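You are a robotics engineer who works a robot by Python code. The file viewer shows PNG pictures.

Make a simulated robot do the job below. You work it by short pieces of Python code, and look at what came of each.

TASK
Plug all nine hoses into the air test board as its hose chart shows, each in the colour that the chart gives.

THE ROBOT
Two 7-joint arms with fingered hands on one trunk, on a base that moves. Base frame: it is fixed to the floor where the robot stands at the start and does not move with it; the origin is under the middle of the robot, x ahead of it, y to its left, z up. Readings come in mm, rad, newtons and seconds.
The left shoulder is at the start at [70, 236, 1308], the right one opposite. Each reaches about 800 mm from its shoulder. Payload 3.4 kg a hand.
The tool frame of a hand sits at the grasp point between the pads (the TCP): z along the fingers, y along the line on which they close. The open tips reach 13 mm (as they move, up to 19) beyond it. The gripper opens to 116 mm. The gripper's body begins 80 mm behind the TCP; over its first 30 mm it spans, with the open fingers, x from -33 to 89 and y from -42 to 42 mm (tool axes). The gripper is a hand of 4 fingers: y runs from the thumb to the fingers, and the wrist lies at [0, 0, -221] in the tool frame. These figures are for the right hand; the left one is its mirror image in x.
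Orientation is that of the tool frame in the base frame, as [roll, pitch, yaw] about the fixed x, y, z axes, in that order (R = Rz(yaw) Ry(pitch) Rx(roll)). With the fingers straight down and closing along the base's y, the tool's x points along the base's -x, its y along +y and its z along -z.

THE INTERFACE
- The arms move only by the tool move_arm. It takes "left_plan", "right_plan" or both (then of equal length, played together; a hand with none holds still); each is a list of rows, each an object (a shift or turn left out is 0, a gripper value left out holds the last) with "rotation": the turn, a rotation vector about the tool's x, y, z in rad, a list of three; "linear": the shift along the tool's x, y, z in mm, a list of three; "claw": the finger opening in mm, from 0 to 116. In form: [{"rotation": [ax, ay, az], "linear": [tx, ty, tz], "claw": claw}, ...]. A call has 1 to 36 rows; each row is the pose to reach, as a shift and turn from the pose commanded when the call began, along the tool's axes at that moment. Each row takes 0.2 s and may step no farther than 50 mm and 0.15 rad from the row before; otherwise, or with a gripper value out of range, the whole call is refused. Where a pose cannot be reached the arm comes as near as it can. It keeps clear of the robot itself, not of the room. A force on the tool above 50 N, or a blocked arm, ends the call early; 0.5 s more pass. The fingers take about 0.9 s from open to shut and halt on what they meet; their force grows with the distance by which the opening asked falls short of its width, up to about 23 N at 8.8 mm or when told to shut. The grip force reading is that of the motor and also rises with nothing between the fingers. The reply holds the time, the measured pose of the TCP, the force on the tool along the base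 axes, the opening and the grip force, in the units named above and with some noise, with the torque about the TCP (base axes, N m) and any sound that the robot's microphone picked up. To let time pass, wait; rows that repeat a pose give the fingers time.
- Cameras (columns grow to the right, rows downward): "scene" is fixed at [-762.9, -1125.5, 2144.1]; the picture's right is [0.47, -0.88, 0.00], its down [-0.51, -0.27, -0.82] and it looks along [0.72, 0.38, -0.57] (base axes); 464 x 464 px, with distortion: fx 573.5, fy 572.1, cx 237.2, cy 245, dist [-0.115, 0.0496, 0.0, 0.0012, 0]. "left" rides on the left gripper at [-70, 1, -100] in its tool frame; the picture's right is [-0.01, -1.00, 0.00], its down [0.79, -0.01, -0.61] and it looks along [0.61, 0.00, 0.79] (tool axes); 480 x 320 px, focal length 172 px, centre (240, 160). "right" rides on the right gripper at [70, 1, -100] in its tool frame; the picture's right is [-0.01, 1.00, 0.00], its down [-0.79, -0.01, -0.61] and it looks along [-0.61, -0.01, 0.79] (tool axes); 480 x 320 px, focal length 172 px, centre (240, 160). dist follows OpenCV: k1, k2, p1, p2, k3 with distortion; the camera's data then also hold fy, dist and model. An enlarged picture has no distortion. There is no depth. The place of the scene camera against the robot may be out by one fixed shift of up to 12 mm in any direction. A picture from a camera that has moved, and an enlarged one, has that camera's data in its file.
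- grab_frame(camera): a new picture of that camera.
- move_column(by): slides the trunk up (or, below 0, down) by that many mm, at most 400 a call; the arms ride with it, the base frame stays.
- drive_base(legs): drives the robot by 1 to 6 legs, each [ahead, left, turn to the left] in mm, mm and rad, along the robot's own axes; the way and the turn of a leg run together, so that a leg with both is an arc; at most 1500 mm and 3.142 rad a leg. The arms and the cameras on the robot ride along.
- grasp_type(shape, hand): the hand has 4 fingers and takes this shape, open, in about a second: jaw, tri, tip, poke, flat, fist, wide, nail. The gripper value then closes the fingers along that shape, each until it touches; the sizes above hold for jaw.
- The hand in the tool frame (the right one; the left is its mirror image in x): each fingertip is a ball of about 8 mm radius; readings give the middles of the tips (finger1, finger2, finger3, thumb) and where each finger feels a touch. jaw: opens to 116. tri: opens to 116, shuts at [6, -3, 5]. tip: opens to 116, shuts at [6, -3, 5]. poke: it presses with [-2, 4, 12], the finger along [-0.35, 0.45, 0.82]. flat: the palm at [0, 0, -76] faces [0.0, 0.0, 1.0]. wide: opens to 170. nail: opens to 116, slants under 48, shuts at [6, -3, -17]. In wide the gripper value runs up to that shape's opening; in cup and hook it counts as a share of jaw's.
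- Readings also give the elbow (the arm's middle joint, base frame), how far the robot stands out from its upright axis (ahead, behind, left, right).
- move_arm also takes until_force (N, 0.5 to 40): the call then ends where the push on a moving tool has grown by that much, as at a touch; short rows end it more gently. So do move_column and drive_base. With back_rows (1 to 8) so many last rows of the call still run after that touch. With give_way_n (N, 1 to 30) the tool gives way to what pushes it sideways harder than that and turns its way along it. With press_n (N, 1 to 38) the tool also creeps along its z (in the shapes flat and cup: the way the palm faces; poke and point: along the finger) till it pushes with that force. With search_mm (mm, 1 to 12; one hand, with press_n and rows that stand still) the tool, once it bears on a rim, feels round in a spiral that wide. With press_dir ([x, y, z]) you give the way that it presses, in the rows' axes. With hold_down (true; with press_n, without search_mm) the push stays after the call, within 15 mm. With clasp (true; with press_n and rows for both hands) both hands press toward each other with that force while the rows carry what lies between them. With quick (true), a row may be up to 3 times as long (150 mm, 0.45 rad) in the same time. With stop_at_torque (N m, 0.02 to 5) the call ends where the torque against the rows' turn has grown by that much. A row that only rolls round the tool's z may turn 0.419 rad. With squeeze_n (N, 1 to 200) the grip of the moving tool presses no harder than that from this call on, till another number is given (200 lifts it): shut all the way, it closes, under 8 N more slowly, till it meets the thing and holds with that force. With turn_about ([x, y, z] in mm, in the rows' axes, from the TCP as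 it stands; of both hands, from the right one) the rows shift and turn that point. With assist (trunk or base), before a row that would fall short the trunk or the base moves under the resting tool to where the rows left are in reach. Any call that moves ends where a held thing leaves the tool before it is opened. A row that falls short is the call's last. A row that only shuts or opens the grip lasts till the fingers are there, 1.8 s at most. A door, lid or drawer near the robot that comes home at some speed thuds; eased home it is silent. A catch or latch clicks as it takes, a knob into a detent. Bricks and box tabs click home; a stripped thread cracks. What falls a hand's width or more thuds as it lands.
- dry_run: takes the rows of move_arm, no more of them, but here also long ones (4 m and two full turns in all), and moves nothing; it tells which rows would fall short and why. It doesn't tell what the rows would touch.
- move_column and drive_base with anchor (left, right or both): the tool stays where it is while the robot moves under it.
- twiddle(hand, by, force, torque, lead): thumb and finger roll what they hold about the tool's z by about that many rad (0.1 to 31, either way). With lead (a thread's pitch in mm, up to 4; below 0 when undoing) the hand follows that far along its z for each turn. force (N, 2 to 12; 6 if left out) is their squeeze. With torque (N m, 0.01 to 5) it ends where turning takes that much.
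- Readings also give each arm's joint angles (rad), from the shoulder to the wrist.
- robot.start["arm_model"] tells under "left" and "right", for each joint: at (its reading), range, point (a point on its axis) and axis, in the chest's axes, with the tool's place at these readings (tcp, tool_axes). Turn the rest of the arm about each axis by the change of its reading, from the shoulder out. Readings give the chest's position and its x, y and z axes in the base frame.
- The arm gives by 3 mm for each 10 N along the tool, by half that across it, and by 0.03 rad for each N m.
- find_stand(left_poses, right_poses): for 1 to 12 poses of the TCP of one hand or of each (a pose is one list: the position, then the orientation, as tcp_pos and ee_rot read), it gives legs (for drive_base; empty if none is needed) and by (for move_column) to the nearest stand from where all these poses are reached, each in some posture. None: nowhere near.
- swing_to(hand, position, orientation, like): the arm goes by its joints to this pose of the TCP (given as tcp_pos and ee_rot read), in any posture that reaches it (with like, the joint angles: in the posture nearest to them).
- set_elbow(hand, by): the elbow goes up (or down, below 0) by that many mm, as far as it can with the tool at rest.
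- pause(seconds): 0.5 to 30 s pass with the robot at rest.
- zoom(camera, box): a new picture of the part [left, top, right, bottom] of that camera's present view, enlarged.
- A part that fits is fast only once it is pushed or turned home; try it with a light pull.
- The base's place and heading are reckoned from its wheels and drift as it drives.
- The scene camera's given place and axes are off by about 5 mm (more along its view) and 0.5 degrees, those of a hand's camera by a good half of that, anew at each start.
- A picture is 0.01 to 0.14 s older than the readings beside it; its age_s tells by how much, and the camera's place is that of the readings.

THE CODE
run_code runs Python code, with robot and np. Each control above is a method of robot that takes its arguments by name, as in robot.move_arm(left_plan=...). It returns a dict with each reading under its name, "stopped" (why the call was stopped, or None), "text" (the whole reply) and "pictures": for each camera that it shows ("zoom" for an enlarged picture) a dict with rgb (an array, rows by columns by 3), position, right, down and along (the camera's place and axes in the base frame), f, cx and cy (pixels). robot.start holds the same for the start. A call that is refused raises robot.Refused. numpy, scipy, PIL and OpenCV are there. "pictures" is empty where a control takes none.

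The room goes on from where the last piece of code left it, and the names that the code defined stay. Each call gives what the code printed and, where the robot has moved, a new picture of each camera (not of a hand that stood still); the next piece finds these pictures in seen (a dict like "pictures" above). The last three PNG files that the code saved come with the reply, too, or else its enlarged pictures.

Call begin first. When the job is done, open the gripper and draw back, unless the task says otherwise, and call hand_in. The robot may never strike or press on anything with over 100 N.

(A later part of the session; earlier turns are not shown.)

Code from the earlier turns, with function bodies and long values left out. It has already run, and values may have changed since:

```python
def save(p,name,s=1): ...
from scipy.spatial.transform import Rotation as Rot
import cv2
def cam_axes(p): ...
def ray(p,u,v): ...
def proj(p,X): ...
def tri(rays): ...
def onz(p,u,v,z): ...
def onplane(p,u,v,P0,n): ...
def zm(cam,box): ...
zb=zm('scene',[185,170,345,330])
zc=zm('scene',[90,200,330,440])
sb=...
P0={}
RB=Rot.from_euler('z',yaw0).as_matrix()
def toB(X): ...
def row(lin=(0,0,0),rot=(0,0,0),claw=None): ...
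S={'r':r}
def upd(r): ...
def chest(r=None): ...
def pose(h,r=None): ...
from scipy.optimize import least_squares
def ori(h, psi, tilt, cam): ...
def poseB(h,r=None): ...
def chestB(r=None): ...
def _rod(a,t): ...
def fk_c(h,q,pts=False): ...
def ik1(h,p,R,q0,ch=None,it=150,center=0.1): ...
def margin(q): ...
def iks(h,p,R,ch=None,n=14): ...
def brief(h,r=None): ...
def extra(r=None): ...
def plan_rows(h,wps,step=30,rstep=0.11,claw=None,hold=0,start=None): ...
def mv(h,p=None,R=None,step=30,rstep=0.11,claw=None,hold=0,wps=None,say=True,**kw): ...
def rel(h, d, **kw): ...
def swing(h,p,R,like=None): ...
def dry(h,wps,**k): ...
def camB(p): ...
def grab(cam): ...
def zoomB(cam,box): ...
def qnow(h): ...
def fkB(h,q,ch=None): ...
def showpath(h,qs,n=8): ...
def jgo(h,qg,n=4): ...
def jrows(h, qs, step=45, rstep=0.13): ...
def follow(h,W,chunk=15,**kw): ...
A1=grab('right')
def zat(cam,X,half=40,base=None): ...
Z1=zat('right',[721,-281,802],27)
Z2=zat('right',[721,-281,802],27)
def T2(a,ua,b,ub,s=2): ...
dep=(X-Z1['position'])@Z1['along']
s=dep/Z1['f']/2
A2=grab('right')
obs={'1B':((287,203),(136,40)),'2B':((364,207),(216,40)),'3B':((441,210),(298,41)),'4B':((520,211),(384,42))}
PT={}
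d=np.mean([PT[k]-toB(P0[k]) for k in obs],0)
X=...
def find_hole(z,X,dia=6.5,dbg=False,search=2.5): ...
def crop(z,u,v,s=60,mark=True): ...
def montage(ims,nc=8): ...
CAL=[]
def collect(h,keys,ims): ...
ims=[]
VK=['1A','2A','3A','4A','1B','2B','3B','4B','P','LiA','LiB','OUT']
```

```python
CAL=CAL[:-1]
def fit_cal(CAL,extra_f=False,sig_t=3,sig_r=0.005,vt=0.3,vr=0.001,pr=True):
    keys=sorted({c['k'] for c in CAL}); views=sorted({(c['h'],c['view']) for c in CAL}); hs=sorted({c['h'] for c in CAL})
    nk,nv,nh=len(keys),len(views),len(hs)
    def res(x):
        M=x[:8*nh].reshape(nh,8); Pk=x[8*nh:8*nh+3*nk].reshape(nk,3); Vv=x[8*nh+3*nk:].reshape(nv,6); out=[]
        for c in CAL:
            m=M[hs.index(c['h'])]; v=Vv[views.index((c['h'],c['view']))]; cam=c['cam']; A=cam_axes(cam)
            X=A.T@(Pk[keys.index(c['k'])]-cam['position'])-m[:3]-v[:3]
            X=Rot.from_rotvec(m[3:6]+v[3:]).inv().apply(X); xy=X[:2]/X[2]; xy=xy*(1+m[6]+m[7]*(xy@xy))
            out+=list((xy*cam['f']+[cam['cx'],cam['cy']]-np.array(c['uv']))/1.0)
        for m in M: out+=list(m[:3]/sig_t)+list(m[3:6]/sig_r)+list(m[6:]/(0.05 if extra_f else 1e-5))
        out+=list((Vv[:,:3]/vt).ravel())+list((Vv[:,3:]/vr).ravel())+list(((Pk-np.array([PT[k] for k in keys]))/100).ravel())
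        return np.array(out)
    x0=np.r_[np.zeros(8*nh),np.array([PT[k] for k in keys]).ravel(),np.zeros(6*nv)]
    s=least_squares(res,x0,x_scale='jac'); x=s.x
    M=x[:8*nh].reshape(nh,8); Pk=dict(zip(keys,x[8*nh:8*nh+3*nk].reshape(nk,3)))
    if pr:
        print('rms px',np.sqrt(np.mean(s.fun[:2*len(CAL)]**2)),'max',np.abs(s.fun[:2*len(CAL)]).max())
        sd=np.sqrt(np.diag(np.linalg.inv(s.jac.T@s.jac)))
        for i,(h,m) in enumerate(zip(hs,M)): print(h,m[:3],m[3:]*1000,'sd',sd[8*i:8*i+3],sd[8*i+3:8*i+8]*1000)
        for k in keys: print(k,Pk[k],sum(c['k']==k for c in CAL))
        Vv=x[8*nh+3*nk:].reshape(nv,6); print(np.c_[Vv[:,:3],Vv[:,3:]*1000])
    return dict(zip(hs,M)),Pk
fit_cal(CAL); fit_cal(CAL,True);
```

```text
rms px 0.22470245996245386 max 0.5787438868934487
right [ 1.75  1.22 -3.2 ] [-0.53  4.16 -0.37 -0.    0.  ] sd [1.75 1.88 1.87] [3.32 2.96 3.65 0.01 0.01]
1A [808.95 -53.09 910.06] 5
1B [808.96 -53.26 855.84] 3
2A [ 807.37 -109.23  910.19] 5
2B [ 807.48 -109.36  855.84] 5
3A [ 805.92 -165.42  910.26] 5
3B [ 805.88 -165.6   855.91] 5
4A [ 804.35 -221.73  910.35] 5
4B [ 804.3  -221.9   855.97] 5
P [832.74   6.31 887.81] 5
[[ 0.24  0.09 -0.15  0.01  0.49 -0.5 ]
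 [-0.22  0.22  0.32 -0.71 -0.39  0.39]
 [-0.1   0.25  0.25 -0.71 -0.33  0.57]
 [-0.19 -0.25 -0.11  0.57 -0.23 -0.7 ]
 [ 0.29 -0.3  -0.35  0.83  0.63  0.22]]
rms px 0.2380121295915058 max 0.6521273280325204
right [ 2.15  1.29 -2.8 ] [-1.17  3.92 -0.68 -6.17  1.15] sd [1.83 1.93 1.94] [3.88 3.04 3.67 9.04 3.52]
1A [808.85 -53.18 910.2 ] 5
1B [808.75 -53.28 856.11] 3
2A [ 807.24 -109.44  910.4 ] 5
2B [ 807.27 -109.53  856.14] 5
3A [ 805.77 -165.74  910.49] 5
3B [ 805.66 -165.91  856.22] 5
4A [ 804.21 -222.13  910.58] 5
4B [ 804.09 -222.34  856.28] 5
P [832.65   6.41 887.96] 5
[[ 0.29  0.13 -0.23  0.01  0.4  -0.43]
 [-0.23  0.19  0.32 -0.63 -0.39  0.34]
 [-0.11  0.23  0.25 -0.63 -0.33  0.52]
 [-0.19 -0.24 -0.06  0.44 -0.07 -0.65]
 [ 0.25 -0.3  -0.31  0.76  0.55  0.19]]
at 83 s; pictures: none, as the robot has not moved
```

```python
MNT,Pk=fit_cal(CAL,pr=False)
PT.update(Pk)
V=np.array([PT[k] for k in ['1A','2A','3A','4A','1B','2B','3B','4B']]); sl=np.polyfit(V[:,1],V[:,0],1)[0]; dyaw=-np.arctan(sl); print(dyaw)
Rd=Rot.from_euler('z',dyaw).as_matrix()
for k in PT: PT[k]=Rd.T@PT[k]
RB=RB@Rd; tB=np.zeros(3)
for k in PT: print(k,PT[k])
def toB(X): return RB.T@(np.array(X,float)-tB)
def poseB(h,r=None):
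    p,R=pose(h,r); return toB(p),RB.T@R
def chestB(r=None):
    c,C=chest(r); return toB(c),RB.T@C
def swing(h,p,R,like=None):
    kw={} if like is None else {'like':[float(x) for x in like]}
    r=upd(robot.swing_to(hand=h,position=[float(x) for x in RB@np.array(p,float)+tB],orientation=[float(x) for x in Rot.from_matrix(RB@R).as_euler('xyz')],**kw)); brief(h); extra(); return r
def camB(p,cam=None):
    q=dict(p); A=RB.T@cam_axes(p); pos=toB(p['position'])
    if cam in MNT:
        m=MNT[cam]; pos=pos+A@m[:3]; A=A@Rot.from_rotvec(m[3:6]).as_matrix()
    q['position']=pos; q['right'],q['down'],q['along']=A.T; return q
def grab(cam): return camB(robot.grab_frame(camera=cam)['pictures'][cam],cam)
def zoomB(cam,box): return camB(zm(cam,box),cam)
def PINCH(h): return np.array([-19. if h=='right' else 19.,0,4.5])
def tcp_for(h,pin,R): return np.array(pin,float)-R@PINCH(h)
def pinB(h):
    p,R=poseB(h); return p+R@PINCH(h)
def track(h,q,wps,ch,center=0.0):
    out=[]; pa,Ra,_=fkB(h,q,ch)
    for pb,Rb in wps:
        rv=Rot.from_matrix(Ra.T@Rb).as_rotvec(); n=max(1,int(np.ceil(max(np.linalg.norm(pb-pa)/40,np.linalg.norm(rv)/0.15))))
        for k in range(1,n+1):
            q,e,el=ik1(h,pa+(pb-pa)*k/n,Ra@Rot.from_rotvec(rv*k/n).as_matrix(),q,ch,it=12,center=center); out.append((q,e,el))
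        pa,Ra=pb,Rb
    return out
TILT=68
h='right'; Rp=ori(h,90,TILT,'front'); Ri=ori(h,0,TILT,'front')
pp=tcp_for(h,[620,50,781],Rp); pi=tcp_for(h,PT['2B']-[15,0,0],Ri)
res_=[]
for cn in [60,120,180,230]:
  for cl in [-300,-200,-100,0]:
    for cz in [1100,1200,1300]:
        ch=(np.array([cn,cl,cz],float),np.eye(3))
        q,e,el=ik1(h,pi,Ri,[0.1,0.15,-0.5,1.6,-0.5,-0.7,2.2],ch)
        if e>2: continue
        o=track(h,q,[(pi-[60,0,0],Ri),(pp+[0,0,60],Rp),(pp,Rp)],ch)
        res_.append((min(margin(x[0]) for x in o),max(x[1] for x in o),min(x[2][2] for x in o),ch[0],q,o[-1][0],o[-1][2]))
for x in sorted(res_,key=lambda x:-x[0])[:14]: print(round(x[0],2),round(x[1],1),round(x[2]),*x[3:])
print(chestB())
```

```text
-0.027428386319195204
1B [810.12 -31.06 855.84]
2B [810.18 -87.17 855.84]
3B [ 810.12 -143.43  855.91]
4B [ 810.08 -199.76  855.97]
ShA [ 814.81  220.64 1055.09]
ShB [ 819.95   79.23 1050.96]
SwA [ 823.14  -29.12 1048.23]
SwB [ 825.85 -106.08 1044.76]
OUT [809.11 168.58 906.03]
P [832.26  29.15 887.81]
1A [810.1  -30.89 910.06]
2A [810.06 -87.05 910.19]
3A [ 810.15 -143.26  910.26]
4A [ 810.13 -199.59  910.35]
FiA [ 829.41 -235.87 1042.18]
FiB [ 831.8  -322.8  1037.16]
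LiA [ 831.31 -304.94  876.27]
LiB [ 833.44 -382.6   873.1 ]
0.4 0.0 843 [ 120.    0. 1100.] [ 0.46 -0.02 -0.44  1.54 -0.39 -0.91  2.14] [ 0.67  0.38 -0.87  1.32  1.84 -0.98  0.26] [ 364.7  -317.28  907.17]
0.37 0.0 864 [  60.    0. 1100.] [ 0.67 -0.06 -0.42  1.2  -0.36 -0.78  2.18] [ 0.83  0.2  -0.82  0.9   1.87 -1.12  0.09] [ 342.21 -268.09  932.18]
0.36 0.0 830 [ 180.    0. 1100.] [ 0.27  0.   -0.47  1.81 -0.44 -1.    2.12] [ 0.56  0.54 -0.93  1.62  1.8  -0.85  0.38] [ 393.42 -355.54  901.14]
0.31 0.0 830 [ 230. -100. 1100.] [ 0.27 -0.11 -0.73  1.77 -0.69 -1.14  2.33] [ 0.74  0.42 -1.29  1.67  1.64 -0.54  0.66] [ 478.74 -420.91  912.58]
0.3 0.0 839 [ 180. -100. 1100.] [ 0.42 -0.13 -0.69  1.57 -0.62 -1.08  2.37] [ 0.76  0.32 -1.2   1.46  1.78 -0.65  0.48] [ 439.87 -396.37  914.05]
0.28 0.0 926 [ 230. -100. 1200.] [ 0.13 -0.15 -0.66  1.54 -0.91 -0.85  2.52] [ 1.24  0.17 -2.24  1.34  0.87  0.41  1.94] [ 550.49 -359.25 1096.09]
0.27 0.0 858 [ 120. -100. 1100.] [ 0.61 -0.16 -0.65  1.29 -0.55 -0.97  2.42] [ 0.82  0.17 -1.09  1.14  1.88 -0.8   0.29] [ 397.12 -356.33  924.06]
0.23 0.0 927 [ 230.    0. 1200.] [-0.03 -0.05 -0.42  1.77 -0.66 -0.71  2.22] [ 1.32  0.43 -2.33  1.51  0.76  0.52  1.94] [ 541.28 -330.83 1117.54]
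0.21 0.0 883 [  60. -100. 1100.] [ 0.85 -0.23 -0.61  0.88 -0.54 -0.8   2.5 ] [ 0.96 -0.08 -0.95  0.59  1.95 -0.99  0.03] [ 359.64 -291.12  960.15]
0.2 0.0 930 [ 180. -100. 1200.] [ 0.3  -0.18 -0.61  1.33 -0.86 -0.8   2.55] [ 1.29  0.04 -2.36  1.1   0.86  0.58  2.13] [ 505.43 -325.76 1106.29]
0.19 0.0 825 [ 230.    0. 1100.] [ 0.11  0.02 -0.5   2.   -0.5  -1.04  2.1 ] [ 0.51  0.66 -1.01  1.83  1.76 -0.72  0.46] [ 423.31 -384.09  906.8 ]
0.18 0.0 1029 [ 230.    0. 1300.] [-0.06 -0.22 -0.23  1.42 -1.03 -0.34  2.45] [ 0.74  0.36 -1.74  1.   -0.14  0.65  2.38] [ 473.88 -306.25 1102.11]
0.17 0.0 1026 [ 180.    0. 1300.] [ 0.13 -0.24 -0.17  1.2  -1.06 -0.31  2.48] [ 0.81  0.18 -1.81  0.64 -0.04  0.84  2.39] [ 441.03 -257.28 1106.64]
0.15 0.0 926 [ 180.    0. 1200.] [ 0.14 -0.07 -0.39  1.58 -0.62 -0.68  2.22] [ 1.36  0.3  -2.42  1.29  0.78  0.67  2.07] [ 503.94 -298.   1124.62]
(array([ 111.87, -134.03, 1312.5 ]), array([[ 1.  , -0.04,  0.  ],
       [ 0.04,  1.  ,  0.  ],
       [-0.  , -0.  ,  1.  ]]))
at 83 s; pictures: none, as the robot has not moved
```

```python
c,C=chestB()
mv('right',[640,c[1]-230,1160],ori('right',0,65,'front'))
mv('left',[640,c[1]+250,1160],ori('left',0,65,'front'))
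def drive_to(n,l,yaw=0):
    c,C=chestB(); th=np.arctan2(C[1,0],C[0,0]); legs=[]
    dth=np.radians(yaw)-th
    if abs(dth)>0.01: legs.append([0,0,float(dth)]); th+=dth
    d=np.array([n,l])-c[:2]; Rz=np.array([[np.cos(th),np.sin(th)],[-np.sin(th),np.cos(th)]]); d=Rz@d
    if np.linalg.norm(d)>3: legs.append([float(d[0]),float(d[1]),0])
    if legs: upd(robot.drive_base(legs=legs)); extra()
    c,C=chestB(); print('chest',c,'yaw',np.degrees(np.arctan2(C[1,0],C[0,0])),S['r']['stopped'])
drive_to(140,-20)
upd(robot.move_column(by=-140)); brief('left'); brief('right'); print(chestB()[0])
```

```text
right t 85.6 stop None pB [ 644.4 -365.8 1156.2] z [ 0.91  0.01 -0.43] F [0.2 0.1 0.1] gap 115.3 grip 0.1 q [ 0.09  0.71 -0.19  2.41  0.15 -1.26  2.26]
left t 86.4 stop None pB [ 637.   115.3 1162.4] z [ 0.91  0.   -0.42] F [ 0.3 -0.9  0.9] gap 115.9 grip 0.1 q [ 0.29  0.96 -0.4   2.37  0.25 -1.18  2.48]
chest [ 137.7   -20.77 1311.1 ] yaw 0.028143855018010786 None
left t 91.2 stop None pB [ 674.   212.9 1021.6] z [ 0.91 -0.03 -0.42] F [ 0.2 -0.9  0.7] gap 115.9 grip 0.1 q [ 0.28  0.96 -0.4   2.37  0.24 -1.17  2.47]
right t 91.2 stop None pB [ 661.6 -269.8 1018.5] z [ 0.91 -0.03 -0.42] F [-0.4 -0.5 -0.2] gap 115.3 grip 0.0 q [ 0.08  0.71 -0.19  2.42  0.14 -1.25  2.26]
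[ 137.6   -21.03 1172.4 ]
at 91 s; pictures: scene, right, left
```

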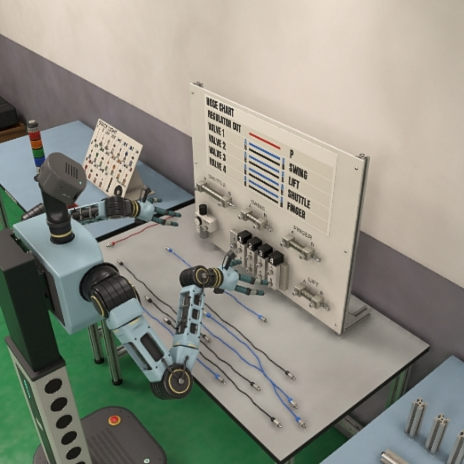

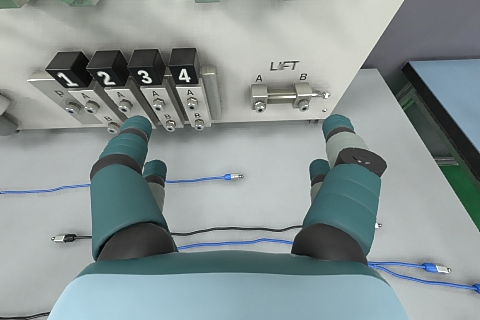

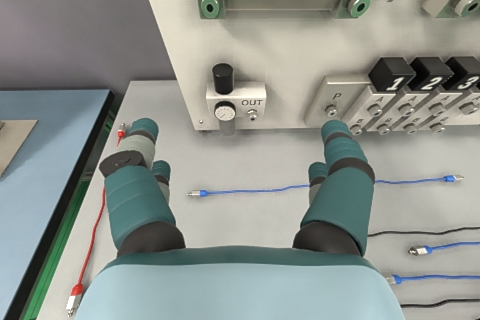

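```python
def brief(h,r=None):
    r=r or S['r']; p,R=poseB(h,r)
    f=r.get(h+'_mean force',r[h+'_ft_force'])
    print(h,'t',r['t'],'stop',r['stopped'],'pin',np.round(p+R@PINCH(h),1),'z',np.round(R[:,2],3),'F',np.round(RB.T@np.array(f),1),'gap',r[h+'_finger_gap'],'grip',r[h+'_gripper_force'],'q',np.round(r[h+'_joint angles'],2),'el',np.round(toB(r[h+'_elbow'])))
MNT0=dict(MNT); MNT={}; CAL0=CAL; CAL=[]
ALL=list(PT.keys())
def find_hole2(z,X,dia=6.5,search=2.5):
    return find_hole(z,X,dia,search=search)
def collect(h,keys,ims,search=2.5):
    r=upd(robot.pause(seconds=0.5)); base=grab(h); pB,RBh=poseB(h)
    for k in keys:
        u,v=proj(base,PT[k]); dep=(PT[k]-base['position'])@base['along']
        if not(25<u<455 and 12<v<240) or dep<40: continue
        d=PT[k]-base['position']
        if d[0]/np.linalg.norm(d)<0.5: continue
        if v>105 and (80<u<175 or 295<u<395): continue
        z=zat(h,PT[k],27,base); b=find_hole(z,PT[k],search=search)
        if b is None or b[5]>0.045: print('miss',k); continue
        CAL.append(dict(h=h,k=k,cam={a:c for a,c in z.items() if a!='rgb'},uv=(b[1],b[2]),p=pB,R=RBh,dia=b[3],view=r['t']))
        im=crop(z,b[1],b[2],40).copy(); cv2.putText(im,k+' %d'%(len(CAL)-1),(2,12),0,0.4,(255,255,0),1); ims.append(im)
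def oriR(h,psi,tl,roll=0): return ori(h,psi,tl,'front')@Rot.from_euler('z',np.radians(roll)).as_matrix()
ims=[]
for p,psi,tl,ro in [([720,-330,900],0,70,0),([700,-250,930],10,65,-20),([720,-150,900],15,70,0),([720,-160,1060],10,70,-20),([720,-300,1060],-5,70,0),([680,-230,1080],0,65,15)]:
    mv('right',p,oriR('right',psi,tl,ro)); collect('right',ALL,ims,3.5)
mv('right',[660,-290,1020],ori('right',0,65,'front'))
for p,psi,tl,ro in [([720,150,900],0,70,0),([700,60,930],-10,65,20),([720,-20,900],-20,70,0),([720,0,1060],-10,70,20),([720,170,1060],5,70,0),([680,100,1080],0,65,-15)]:
    mv('left',p,oriR('left',psi,tl,ro)); collect('left',ALL,ims,3.5)
save(montage(ims,12),'a.png'); print(len(CAL))
```

```text
right t 93.1 stop None pin [ 717.6 -331.4  879.8] z [ 0.94  0.   -0.34] F [0.6 0.5 0. ] gap 115.3 grip 0.1 q [-0.06  0.69 -0.17  1.97  0.02 -0.61  2.26] el [ 220. -428.  956.]
right t 95.2 stop None pin [ 697.1 -258.7  910.9] z [ 0.89  0.15 -0.43] F [-0.6 -0.5 -0.6] gap 115.3 grip 0.1 q [ 0.12  0.88 -0.42  2.14  0.17 -0.8   1.99] el [ 257. -459.  992.]
right t 97.1 stop None pin [ 719.6 -149.4  881.4] z [ 0.91  0.25 -0.34] F [-0.7 -1.1  0. ] gap 115.3 grip 0.1 q [ 0.14  0.46 -0.5   1.95 -0.05 -0.7   2.12] el [ 269. -364.  922.]
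right t 99.4 stop None pin [ 717.9 -167.2 1040.5] z [ 0.92  0.17 -0.34] F [-0.2 -0.1  0.4] gap 115.3 grip 0.0 q [ 0.5   0.58 -0.53  2.21  0.16 -1.21  1.88] el [ 344. -393.  973.]
miss LiA
right t 101.4 stop None pin [ 716.1 -299.8 1039.8] z [ 0.94 -0.08 -0.34] F [0.8 0.7 0.2] gap 115.3 grip 0.1 q [ 0.27  0.64 -0.17  2.24  0.14 -1.21  2.17] el [ 293. -416.  965.]
right t 103.1 stop None pin [ 676.2 -224.4 1062.6] z [ 0.91  0.   -0.42] F [0.4 0.2 1. ] gap 115.3 grip 0.0 q [ 0.39  0.45 -0.26  2.37  0.13 -1.53  2.33] el [ 328. -371.  951.]
miss 4B
miss LiA
right t 104.7 stop None pin [ 655.7 -291.  1000. ] z [ 0.91  0.01 -0.42] F [0.1 0.  0.7] gap 115.3 grip 0.2 q [-0.    0.7  -0.04  2.42  0.26 -1.19  2.14] el [ 235. -434.  961.]
left t 106.2 stop None pin [716.4 147.7 879.4] z [ 0.94 -0.   -0.34] F [-0.2 -0.2  0.2] gap 115.9 grip 0.0 q [ 0.24  0.59 -0.68  1.98 -0.36 -0.94  2.61] el [284. 353. 947.]
left t 109.0 stop None pin [699.2  67.9 911.7] z [ 0.89 -0.16 -0.42] F [ 0.6 -0.8  0.3] gap 115.9 grip 0.1 q [ 0.46  0.56 -0.88  2.04 -0.14 -1.09  2.18] el [330. 343. 960.]
left t 110.7 stop None pin [718.3 -18.8 881.8] z [ 0.88 -0.32 -0.34] F [-0.3  0.1 -0.6] gap 115.9 grip 0.1 q [ 0.42  0.34 -0.88  1.8  -0.25 -0.81  2.41] el [328. 284. 937.]
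left t 112.9 stop None pin [ 718.     5.3 1041.9] z [ 0.93 -0.16 -0.34] F [1.1 0.4 0.3] gap 115.9 grip 0.1 q [ 0.74  0.31 -0.87  2.02 -0.08 -1.36  2.06] el [403. 279. 984.]
left t 115.2 stop None pin [ 717.4  170.4 1040.2] z [ 0.94  0.09 -0.34] F [0.7 0.1 0.1] gap 115.9 grip 0.0 q [ 0.49  0.55 -0.52  2.2  -0.05 -1.38  2.34] el [342. 344. 973.]
left t 116.9 stop None pin [ 677.3   95.3 1060.8] z [ 0.91 -0.   -0.42] F [-0.5 -0.1 -0.4] gap 115.9 grip 0.0 q [ 0.56  0.32 -0.59  2.28 -0.08 -1.63  2.49] el [364. 289. 959.]
miss P
70
at 117 s; pictures: scene, right, left, a.png
```

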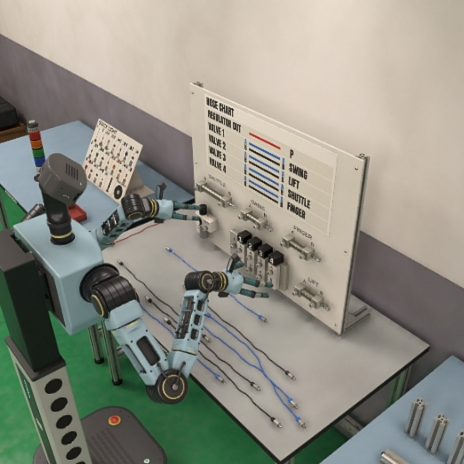

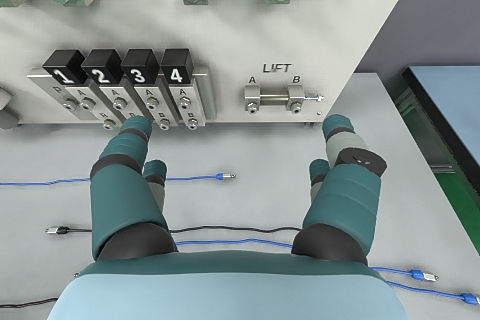

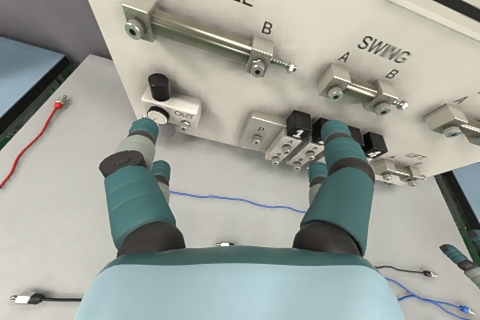

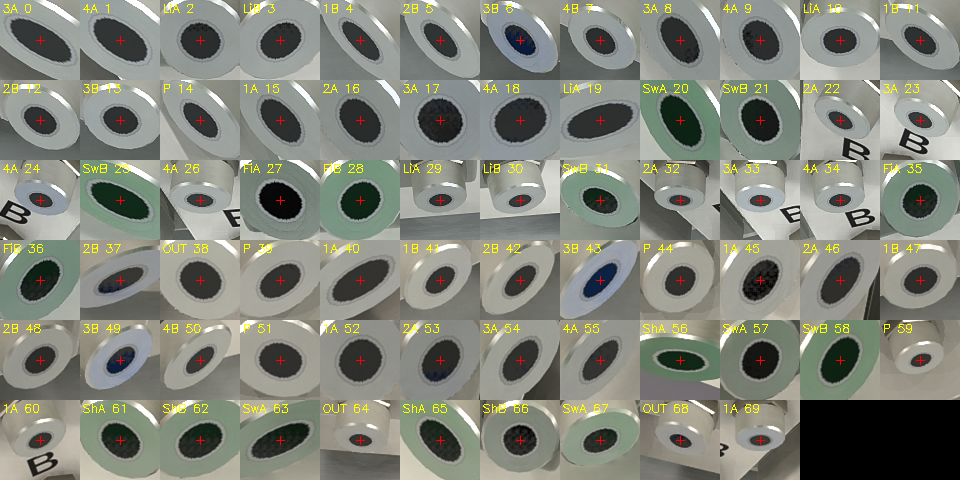

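```python
MNT1,Pk=fit_cal(CAL)
V=np.array([Pk[k] for k in ['1A','2A','3A','4A','1B','2B','3B','4B']]); sl=np.polyfit(V[:,1],V[:,0],1)[0]; print(sl)
```

```text
rms px 0.27038358419886327 max 0.9718710311485665
left [-0.39  0.33 -7.64] [ 4.58 -3.44 -3.57 -0.    0.  ] sd [0.61 0.74 1.03] [1.94 1.74 1.72 0.01 0.01]
right [ 1.39 -1.08 -2.1 ] [ 2.45  1.64 -1.71 -0.   -0.  ] sd [0.63 0.75 1.03] [1.78 1.7  1.72 0.01 0.01]
1A [812.41 -27.84 910.33] 6
1B [812.35 -27.89 856.13] 4
2A [812.46 -84.04 910.4 ] 5
2B [812.59 -84.08 856.09] 5
3A [ 812.8  -140.23  910.31] 6
3B [ 812.66 -140.36  856.06] 4
4A [ 812.79 -196.54  910.38] 7
4B [ 812.85 -196.71  856.02] 2
FiA [ 822.81 -243.4  1054.03] 2
FiB [ 822.46 -333.87 1054.36] 2
LiA [ 822.68 -314.39  888.6 ] 4
LiB [ 822.64 -394.72  888.69] 2
OUT [815.55 184.7  898.66] 3
P [834.5   32.34 888.15] 5
ShA [ 822.15  238.31 1053.4 ] 3
ShB [ 821.66   87.94 1054.06] 2
SwA [ 822.42  -27.77 1053.84] 4
SwB [ 822.48 -107.99 1053.92] 4
[[ 0.13  0.13 -0.15 -0.17  0.63  0.22]
 [-0.01 -0.08  0.16 -0.04 -0.23 -0.12]
 [-0.28  0.17 -0.17 -0.29 -0.49 -0.14]
 [ 0.06 -0.08  0.04  0.37  0.06 -0.04]
 [-0.03 -0.24  0.29  0.47 -0.45 -0.28]
 [ 0.13  0.11 -0.25 -0.17  0.34  0.21]
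 [-0.31 -0.34 -0.39  1.02 -1.48  0.24]
 [-0.18 -0.05  0.33 -0.18 -0.4   0.09]
 [ 0.08  0.49  0.27 -1.25  0.34  0.13]
 [ 0.08 -0.02 -0.22  0.06  0.44 -0.55]
 [ 0.18  0.05 -0.12  0.02  0.66 -0.2 ]
 [ 0.17 -0.15  0.1   0.42  0.5   0.22]]
-0.0026761924694481205
at 117 s; pictures: none, as the robot has not moved
```

```python
MNT=MNT1; PT={k:np.array(v) for k,v in Pk.items()}
ZT=772.5
def ortho(pics,n0,n1,l0,l1,z=None,s=1.0,grid=50,mask=True):
    # top view: up = +n (board), left = +l
    z=ZT+7 if z is None else z
    W_=int((l1-l0)*s);H_=int((n1-n0)*s)
    L,N=np.meshgrid(l1-(np.arange(W_)+0.5)/s,n1-(np.arange(H_)+0.5)/s)
    X=np.stack([N,L,np.full_like(N,z)],-1); out=np.zeros((H_,W_,3),np.uint8); best=np.zeros((H_,W_))
    for p in (pics if isinstance(pics,list) else [pics]):
        c=(X-p['position'])@cam_axes(p); zz=np.maximum(c[...,2],1e-3); x=c[...,0]/zz;y=c[...,1]/zz
        if 'dist' in p:
            k1,k2,p1,p2,k3=p['dist']; r2=x*x+y*y; f=1+k1*r2+k2*r2*r2
            x,y=x*f+2*p1*x*y+p2*(r2+2*x*x),y*f+p1*(r2+2*y*y)+2*p2*x*y
        u=(p['cx']+p['f']*x-0.5).astype(np.float32); v=(p['cy']+p.get('fy',p['f'])*y-0.5).astype(np.float32)
        hh,ww=p['rgb'].shape[:2]; ok=(c[...,2]>1)&(u>=0)&(u<ww-1)&(v>=0)&(v<hh-1)
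        if mask and ww==480:
            u0=240+172.5*x; v0=160+172.5*y
            ok&=~((v0>245)|((v0>110)&(((u0>85)&(u0<180))|((u0>290)&(u0<392)))))
        w=ok*p['f']/np.linalg.norm(c,axis=-1); im=cv2.remap(p['rgb'],u,v,cv2.INTER_CUBIC)
        m=w>best; out[m]=im[m]; best[m]=w[m]
    if grid:
        ov=out.copy()
        for l in range(int(np.ceil(l0/grid))*grid,int(l1)+1,grid):
            x=int((l1-l)*s); cv2.line(ov,(x,0),(x,H_),(255,255,0),1)
        for n in range(int(np.ceil(n0/grid))*grid,int(n1)+1,grid):
            y=int((n1-n)*s); cv2.line(ov,(0,y),(W_,y),(255,255,0),1)
        out=cv2.addWeighted(out,0.75,ov,0.25,0); st=grid*int(np.ceil(40/(grid*s)))
        for l in range(int(np.ceil(l0/st))*st,int(l1)+1,st): cv2.putText(out,str(l),(int((l1-l)*s)+2,12),0,0.4,(255,0,0),1)
        for n in range(int(np.ceil(n0/st))*st,int(n1)+1,st): cv2.putText(out,str(n),(2,int((n1-n)*s)-2),0,0.4,(255,0,0),1)
    return out
pics=[]
mv('left',[640,300,1060],ori('left',0,60,'front')); pics.append(grab('left'))
for b in ([0,0,240,160],[240,0,480,160],[0,150,240,310],[240,150,480,310],[120,100,360,260]): pics.append(zoomB('left',b))
mv('right',[600,-330,1040],ori('right',0,55,'front')); pics.append(grab('right'))
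for b in ([0,0,240,160],[240,0,480,160],[0,150,240,310],[240,150,480,310],[120,100,360,260]): pics.append(zoomB('right',b))
save(ortho(pics,380,950,-750,560,s=1),'a.png')
ims=[]; SC={}
sc0=camB(robot.grab_frame(camera='scene')['pictures']['scene'])
save(zm('scene',[90,180,350,440]),'b.png',2)
```

```text
left t 119.3 stop None pin [ 634.3  301.3 1042.4] z [ 0.87 -0.   -0.5 ] F [-0.1 -0.5 -0.4] gap 115.9 grip 0.0 q [ 0.01  0.78  0.25  2.44  0.61 -1.36  2.01] el [233. 412. 983.]
right t 120.2 stop None pin [ 618.1 -313.8 1013. ] z [ 0.86 -0.   -0.52] F [-0.9 -0.1 -1. ] gap 115.3 grip 0.0 q [-0.07  0.76  0.16  2.51  0.47 -1.34  2.1 ] el [ 221. -447.  970.]
  >> right hand out of reach, approached as far as the arm can: row 2 (row 2: joint 4 at its end (1 is at the shoulder); short by 5.0 mm and 0.017 rad)
at 120 s; pictures: scene, right, left, a.png, b.png
```

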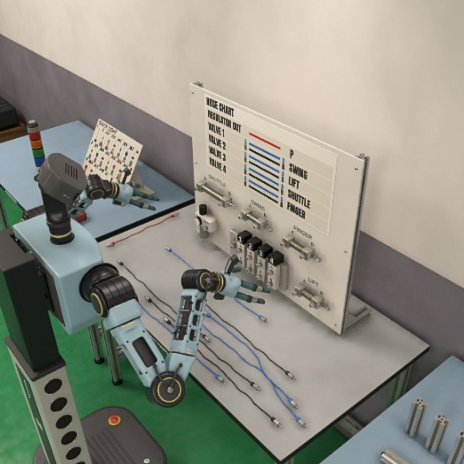

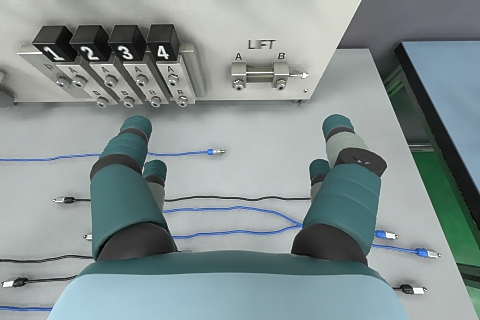

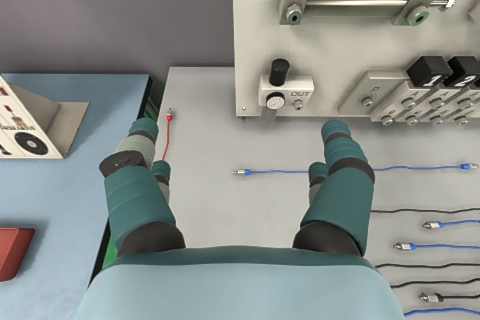

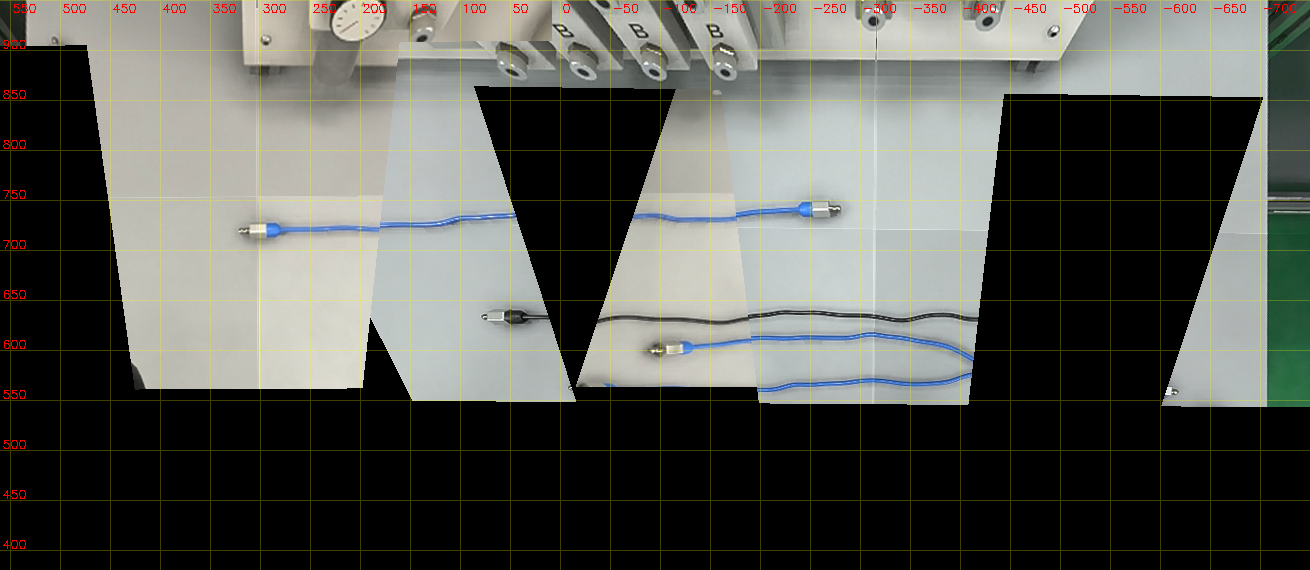

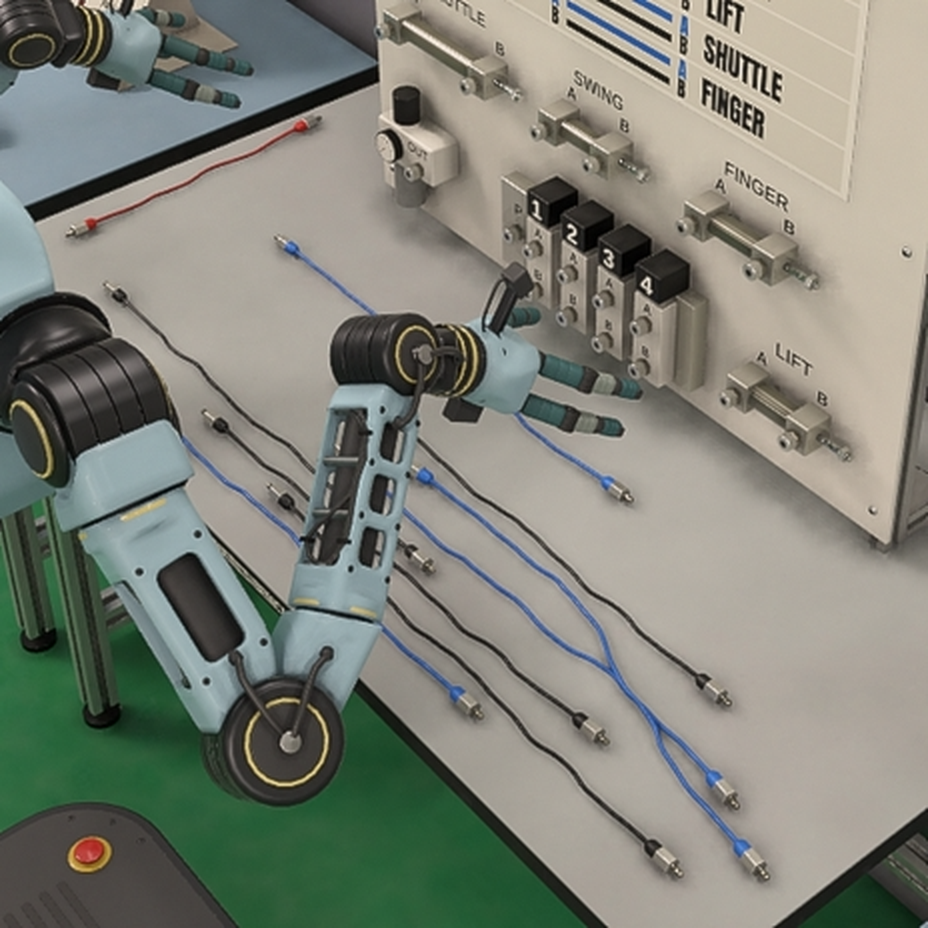

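```python
zb0=dict(zb); 
pts=[(PT[k],zb0,(sb[k][0]/2,sb[k][1]/2)) for k in sb]
pts+=[(np.array([741,-262,779.5]),zc,(673/2,457/2)),(np.array([720,303,779.5]),zc,(308/2,186/2)),(np.array([633,63,779.5]),zc,(374/2,333/2))]
A0=RB.T@cam_axes(zb0); p0=toB(zb0['position'])
def scn(p,x):
    q=dict(p); A=Rot.from_rotvec(x[3:]).as_matrix()@A0; q['position']=p0+x[:3]; q['right'],q['down'],q['along']=A.T; return q
def rs(x): return np.r_[np.concatenate([(proj(scn(p,x),X)-uv)/(0.7 if p is zb0 else 1.0) for X,p,uv in pts]),x[:3]/60]
s_=least_squares(rs,np.zeros(6),x_scale=[10,10,10,.01,.01,.01]); XS=s_.x; print(XS[:3],XS[3:]*1000,np.round(s_.fun,1))
_camB=camB
def camB(p,cam=None):
    return scn(p,XS) if cam=='scene' else _camB(p,cam)
zfull=camB(robot.start['pictures']['scene'],'scene')
save(ortho([zfull,camB(zc,'scene')],380,950,-750,560,s=1,mask=False),'a.png')
zh=zat('scene',poseB('right')[0]-[120,0,-40],39); save(zh,'b.png',2)
p,R=poseB('right')
for u,v in [(0,0)]: pass
print(proj(zh,p)*2,proj(zh,p+R@[0,0,-221])*2,proj(zh,p+R@[-60,0,-150])*2,proj(zh,p+R@[70,0,-100])*2)
```

```text
[ 6.72 -7.91 -2.95] [-3.02  6.38  0.86] [ 0.1 -0.3 -0.8 -1.5  0.1  1.9 -0.1 -0.4  0.2  0.9  0.4 -1.5 -0.  -0.   0.  -0.5  0.  -1.4 -0.   0.7 -0.7  1.3  0.2 -0.1  0.2  1.  -0.2  0.1 -0.2  0.4  0.1
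 -0.   0.   0.2 -0.2  0.2  0.9 -0.4  1.6  0.3 -0.3 -1.8  0.1 -0.1 -0. ]
[847.41 396.12] [233.14 343.12] [347.94 576.18] [697.08 123.89]
at 120 s; pictures: a.png, b.png
```

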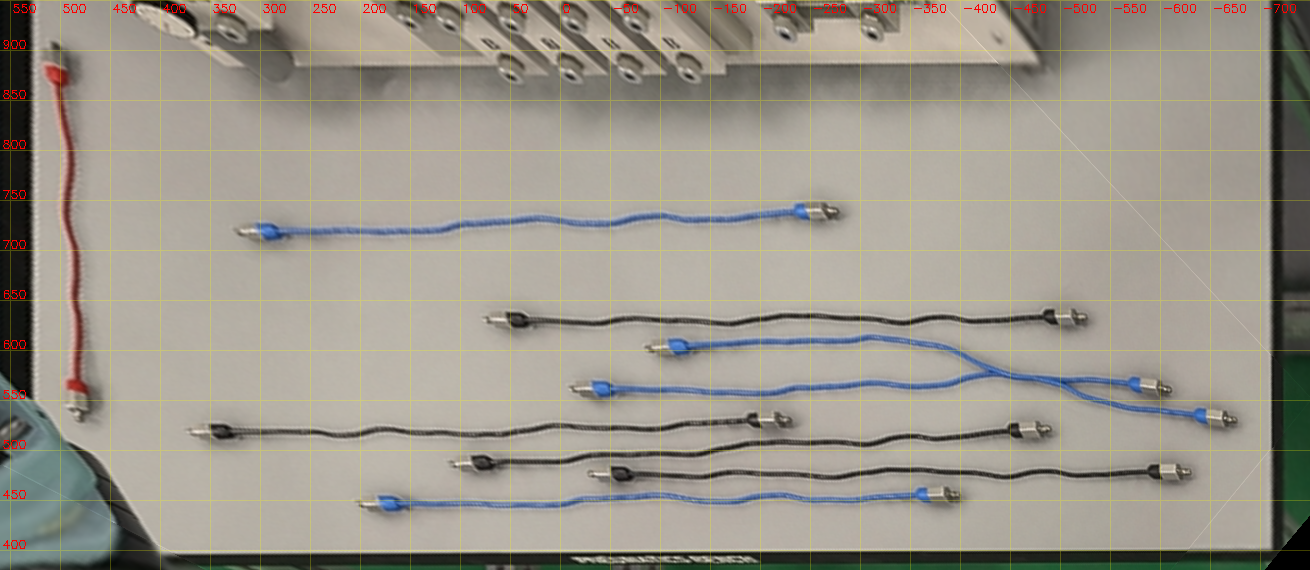

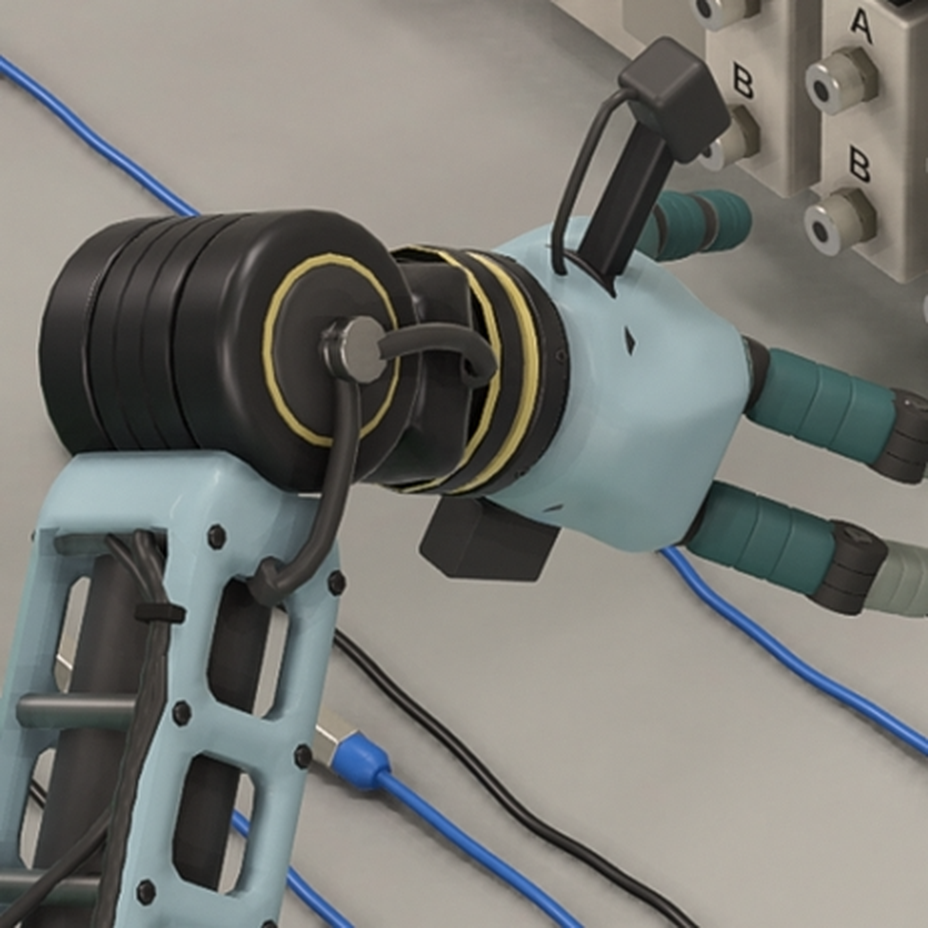

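```python
TILT=65
h='right'; Rp=ori(h,90,TILT,'front'); Ri=ori(h,0,TILT,'front')
hov=tcp_for(h,[633,40,860],Rp); low=tcp_for(h,[633,55,781],Rp)
wps=[(np.array([680,-150,930.]),ori(h,35,TILT,'front')),(hov,Rp),(low,Rp)]
for o in track(h,qnow(h),wps,chestB()): print(o[0],round(o[1],1),np.round(o[2]))
dry(h,wps,step=45,rstep=0.14)
```

```text
[-0.08  0.75  0.08  2.47  0.47 -1.23  2.05] 0.0 [ 217. -444.  970.]
[-0.07  0.74 -0.    2.42  0.48 -1.11  1.99] 0.0 [ 219. -440.  968.]
[-0.04  0.73 -0.09  2.35  0.51 -1.    1.92] 0.0 [ 225. -437.  965.]
[ 0.01  0.73 -0.19  2.27  0.55 -0.9   1.83] 0.0 [ 235. -434.  964.]
[ 0.07  0.72 -0.29  2.18  0.62 -0.8   1.73] 0.0 [ 247. -430.  963.]
[ 0.15  0.71 -0.39  2.07  0.71 -0.71  1.6 ] 0.0 [ 264. -426.  963.]
[ 0.23  0.74 -0.5   2.02  0.89 -0.65  1.45] 0.0 [ 278. -431.  972.]
[ 0.33  0.75 -0.6   1.95  1.09 -0.63  1.26] 0.0 [ 295. -430.  978.]
[ 0.41  0.72 -0.69  1.87  1.28 -0.64  1.05] 0.0 [ 313. -422.  980.]
[ 0.48  0.65 -0.75  1.77  1.44 -0.7   0.85] 0.0 [ 330. -407.  978.]
[ 0.54  0.57 -0.78  1.66  1.56 -0.79  0.68] 0.0 [ 347. -386.  975.]
[ 0.6   0.47 -0.82  1.53  1.64 -0.9   0.53] 0.0 [ 365. -361.  974.]
[ 0.67  0.36 -0.85  1.38  1.71 -1.    0.39] 0.0 [ 383. -332.  976.]
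[ 0.65  0.32 -0.85  1.3   1.71 -0.99  0.31] 0.0 [ 381. -321.  970.]
[ 0.63  0.27 -0.86  1.21  1.72 -0.98  0.22] 0.0 [ 379. -309.  965.]
[ 0.62  0.22 -0.86  1.1   1.74 -0.97  0.13] 0.0 [ 378. -295.  961.]
every row is in reach
right fingertips at the last pose, as now bent (base frame): [[672.0, -206.0, 817.0], [665.0, -221.0, 783.0], [544.0, -170.0, 783.0], [550.0, -154.0, 817.0]]
at 120 s; pictures: scene
```

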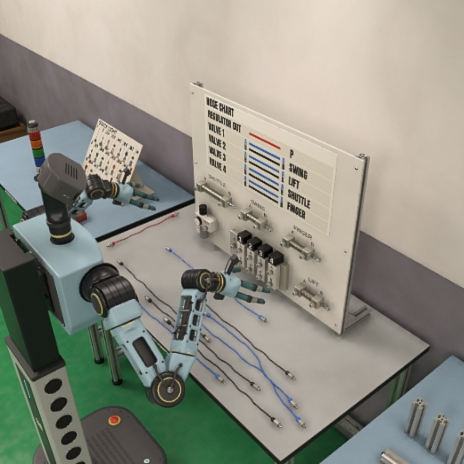

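```python
mv(h,wps=wps[:2],claw=40,hold=2)
G=grab(h); Z1=zat(h,[633,60,779.5],27,G); save(Z1,'a.png',2)
save(ortho(Z1,603,663,10,110,s=8,grid=10,mask=False),'b.png')
mv(h,tcp_for(h,[633,5,815],Rp),Rp)
Z2=zat(h,[633,60,779.5],27); save(Z2,'c.png',2)
```

```text
right t 124.9 stop None pin [634.1  40.8 861.3] z [ 0.    0.91 -0.42] F [0.1 0.1 0.1] gap 39.1 grip 0.0 q [ 0.63  0.34 -0.79  1.4   1.65 -1.04  0.4 ] el [ 378. -327.  969.]
right t 125.8 stop None pin [632.8   3.7 814.6] z [-0.    0.91 -0.42] F [ 0.5 -0.7 -0.8] gap 39.1 grip 0.1 q [ 0.57  0.38 -0.77  1.31  1.73 -1.05  0.22] el [ 364. -338.  962.]
at 126 s; pictures: scene, right, a.png, b.png, c.png
```

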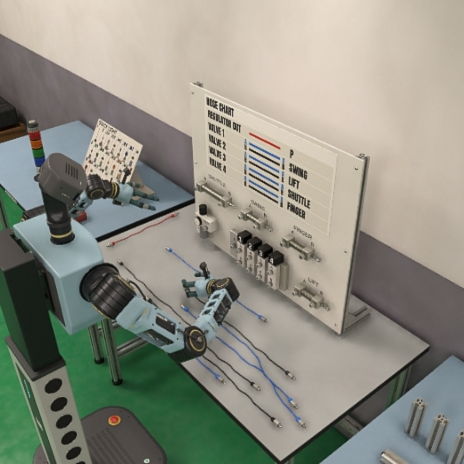

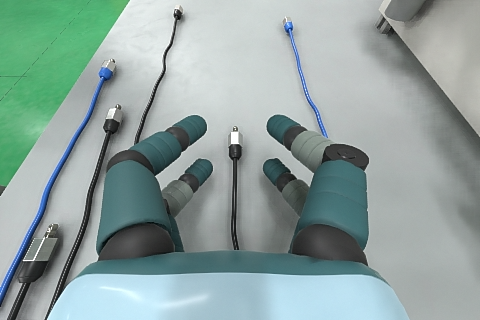

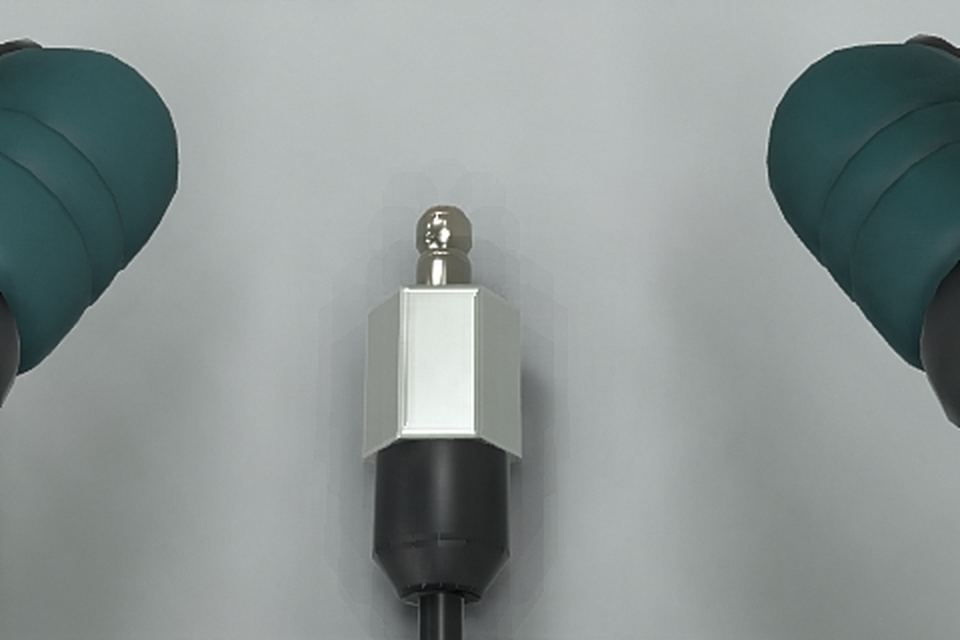

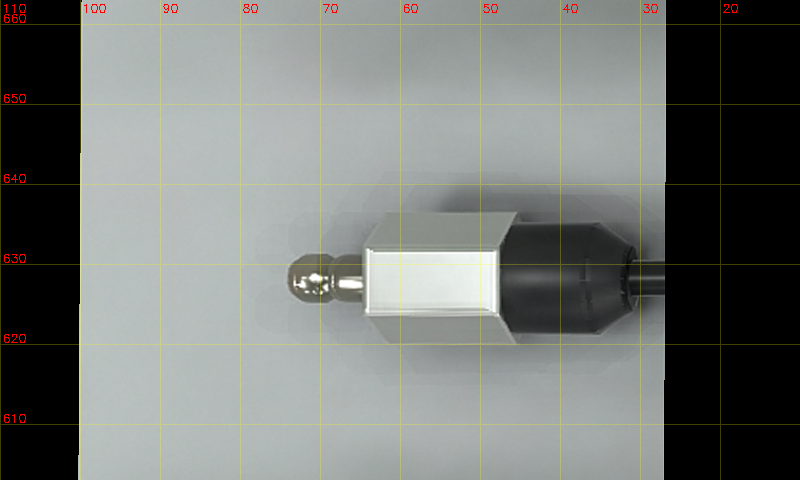

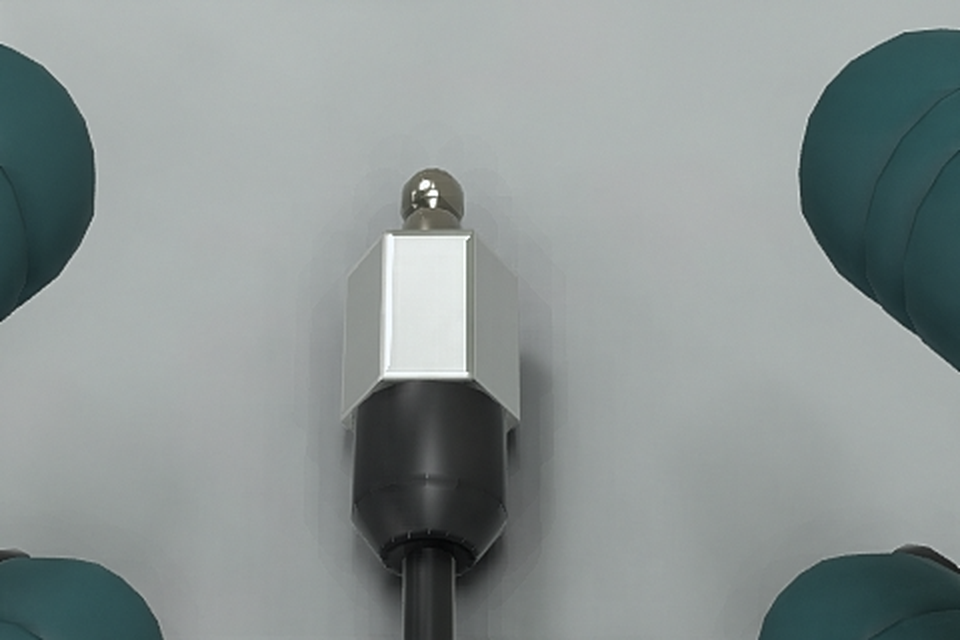

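```python
for nm,a,b in [('rearL',(363,459),(342,421)),('rearR',(521,461),(520,421)),('frontL',(369,313),(347,277)),('frontR',(519,313),(518,277)),('topRearL',(400,438),(384,379)),('topFrontL',(402,286),(386,231))]:
    X,e=T2(Z1,a,Z2,b); print(nm,X,np.round(e,2))
mv(h,tcp_for(h,[628.2,49,792],Rp),Rp,claw=30,hold=2)
r=mv(h,tcp_for(h,[628.2,49,776],Rp),Rp,step=1.0,until_force=2.0)
print(r['text'])
save(zoomB(h,[180,110,300,190]),'a.png',2)
```

```text
rearL [620.47  42.05 790.41] [0.26 0.26]
rearR [635.98  41.61 790.97] [0.33 0.33]
frontL [620.57  57.3  790.49] [0.37 0.37]
frontR [635.94  57.25 790.42] [0.31 0.31]
topRearL [624.43  42.16 796.83] [0.25 0.25]
topFrontL [624.28  57.88 796.45] [0.29 0.29]
right t 126.9 stop None pin [625.6  47.3 791.7] z [-0.01  0.91 -0.43] F [ 0.4  0.5 -0.5] gap 30.2 grip 0.0 q [ 0.57  0.27 -0.82  1.22  1.68 -0.99  0.21] el [ 369. -307.  955.]
right t 128.9 stop stopped in row 8 (right hand): the force on the tool changed by as much as was asked; the commanded pose now lies on the row's line, as far along as the tool got pin [627.9  48.3 787.1] z [-0.    0.9  -0.43] F [-0.5 -0.8  1.7] gap 29.7 grip 0.0 q [ 0.58  0.25 -0.82  1.19  1.68 -0.99  0.19] el [ 371. -304.  955.]
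  >> right_touch: [-, [-23.3, 23.9, 14.2], -, -]
  >> stopped in row 8 (right hand): the force on the tool changed by as much as was asked; the commanded pose now lies on the row's line, as far along as the tool got
t: 128.9
left_tcp_pos: [705.3, 31.3, 1060.3]
left_ee_rot: [3.139, 1.047, 2.739]
left_ft_force: [-0.8, 0.8, -0.2]
left_ft_torque: [0.03, 0.02, 0.01]
left_finger_gap: 115.9
left_gripper_force: 0.1
left_shape: jaw
left_fingertips: [[-19.2, 65.9, 3.9], [18.5, 66.5, 5.3], [19.3, -66.0, 5.9], [-19.9, -65.3, 4.8]]
left_joint angles: [0.005, 0.778, 0.255, 2.442, 0.611, -1.363, 2.012]
left_elbow: [374.5, 289.4, 982.6]
right_tcp_pos: [599.2, -195.0, 806.2]
right_ee_rot: [-3.131, -1.128, 1.162]
right_ft_force: [-0.8, -0.5, 1.7]
right_ft_torque: [-0.03, -0.04, 0.02]
right_finger_gap: 29.7
right_gripper_force: 0.0
right_shape: jaw
right_fingertips: [[19.2, 22.5, 5.1], [-18.7, 23.7, 4.8], [-19.1, -22.9, 4.1], [19.3, -22.9, 5.0]]
right_touch: [-, [-23.3, 23.9, 14.2], -, -]
right_joint angles: [0.578, 0.253, -0.817, 1.192, 1.679, -0.991, 0.19]
right_elbow: [224.2, -424.2, 955.3]
right joints allow a turn about the tool's z of: [2.793, -3.142]
trunk travel left (down, up): [-677.0, 263.0]
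robot x, y, heading: [123.4, -72.2, -0.399]
stands out: [551.0, 263.0, 510.0, 361.0]
chest position: [120.2, -71.7, 1170.0]
chest axes: [[0.9221, -0.387, -0.0021], [0.387, 0.9221, -0.0008], [0.0022, 0.0, 1.0]]
stopped in row 8 (right hand): the force on the tool changed by as much as was asked; the commanded pose now lies on the row's line, as far along as the tool got
at 129 s; pictures: scene, right, a.png
```

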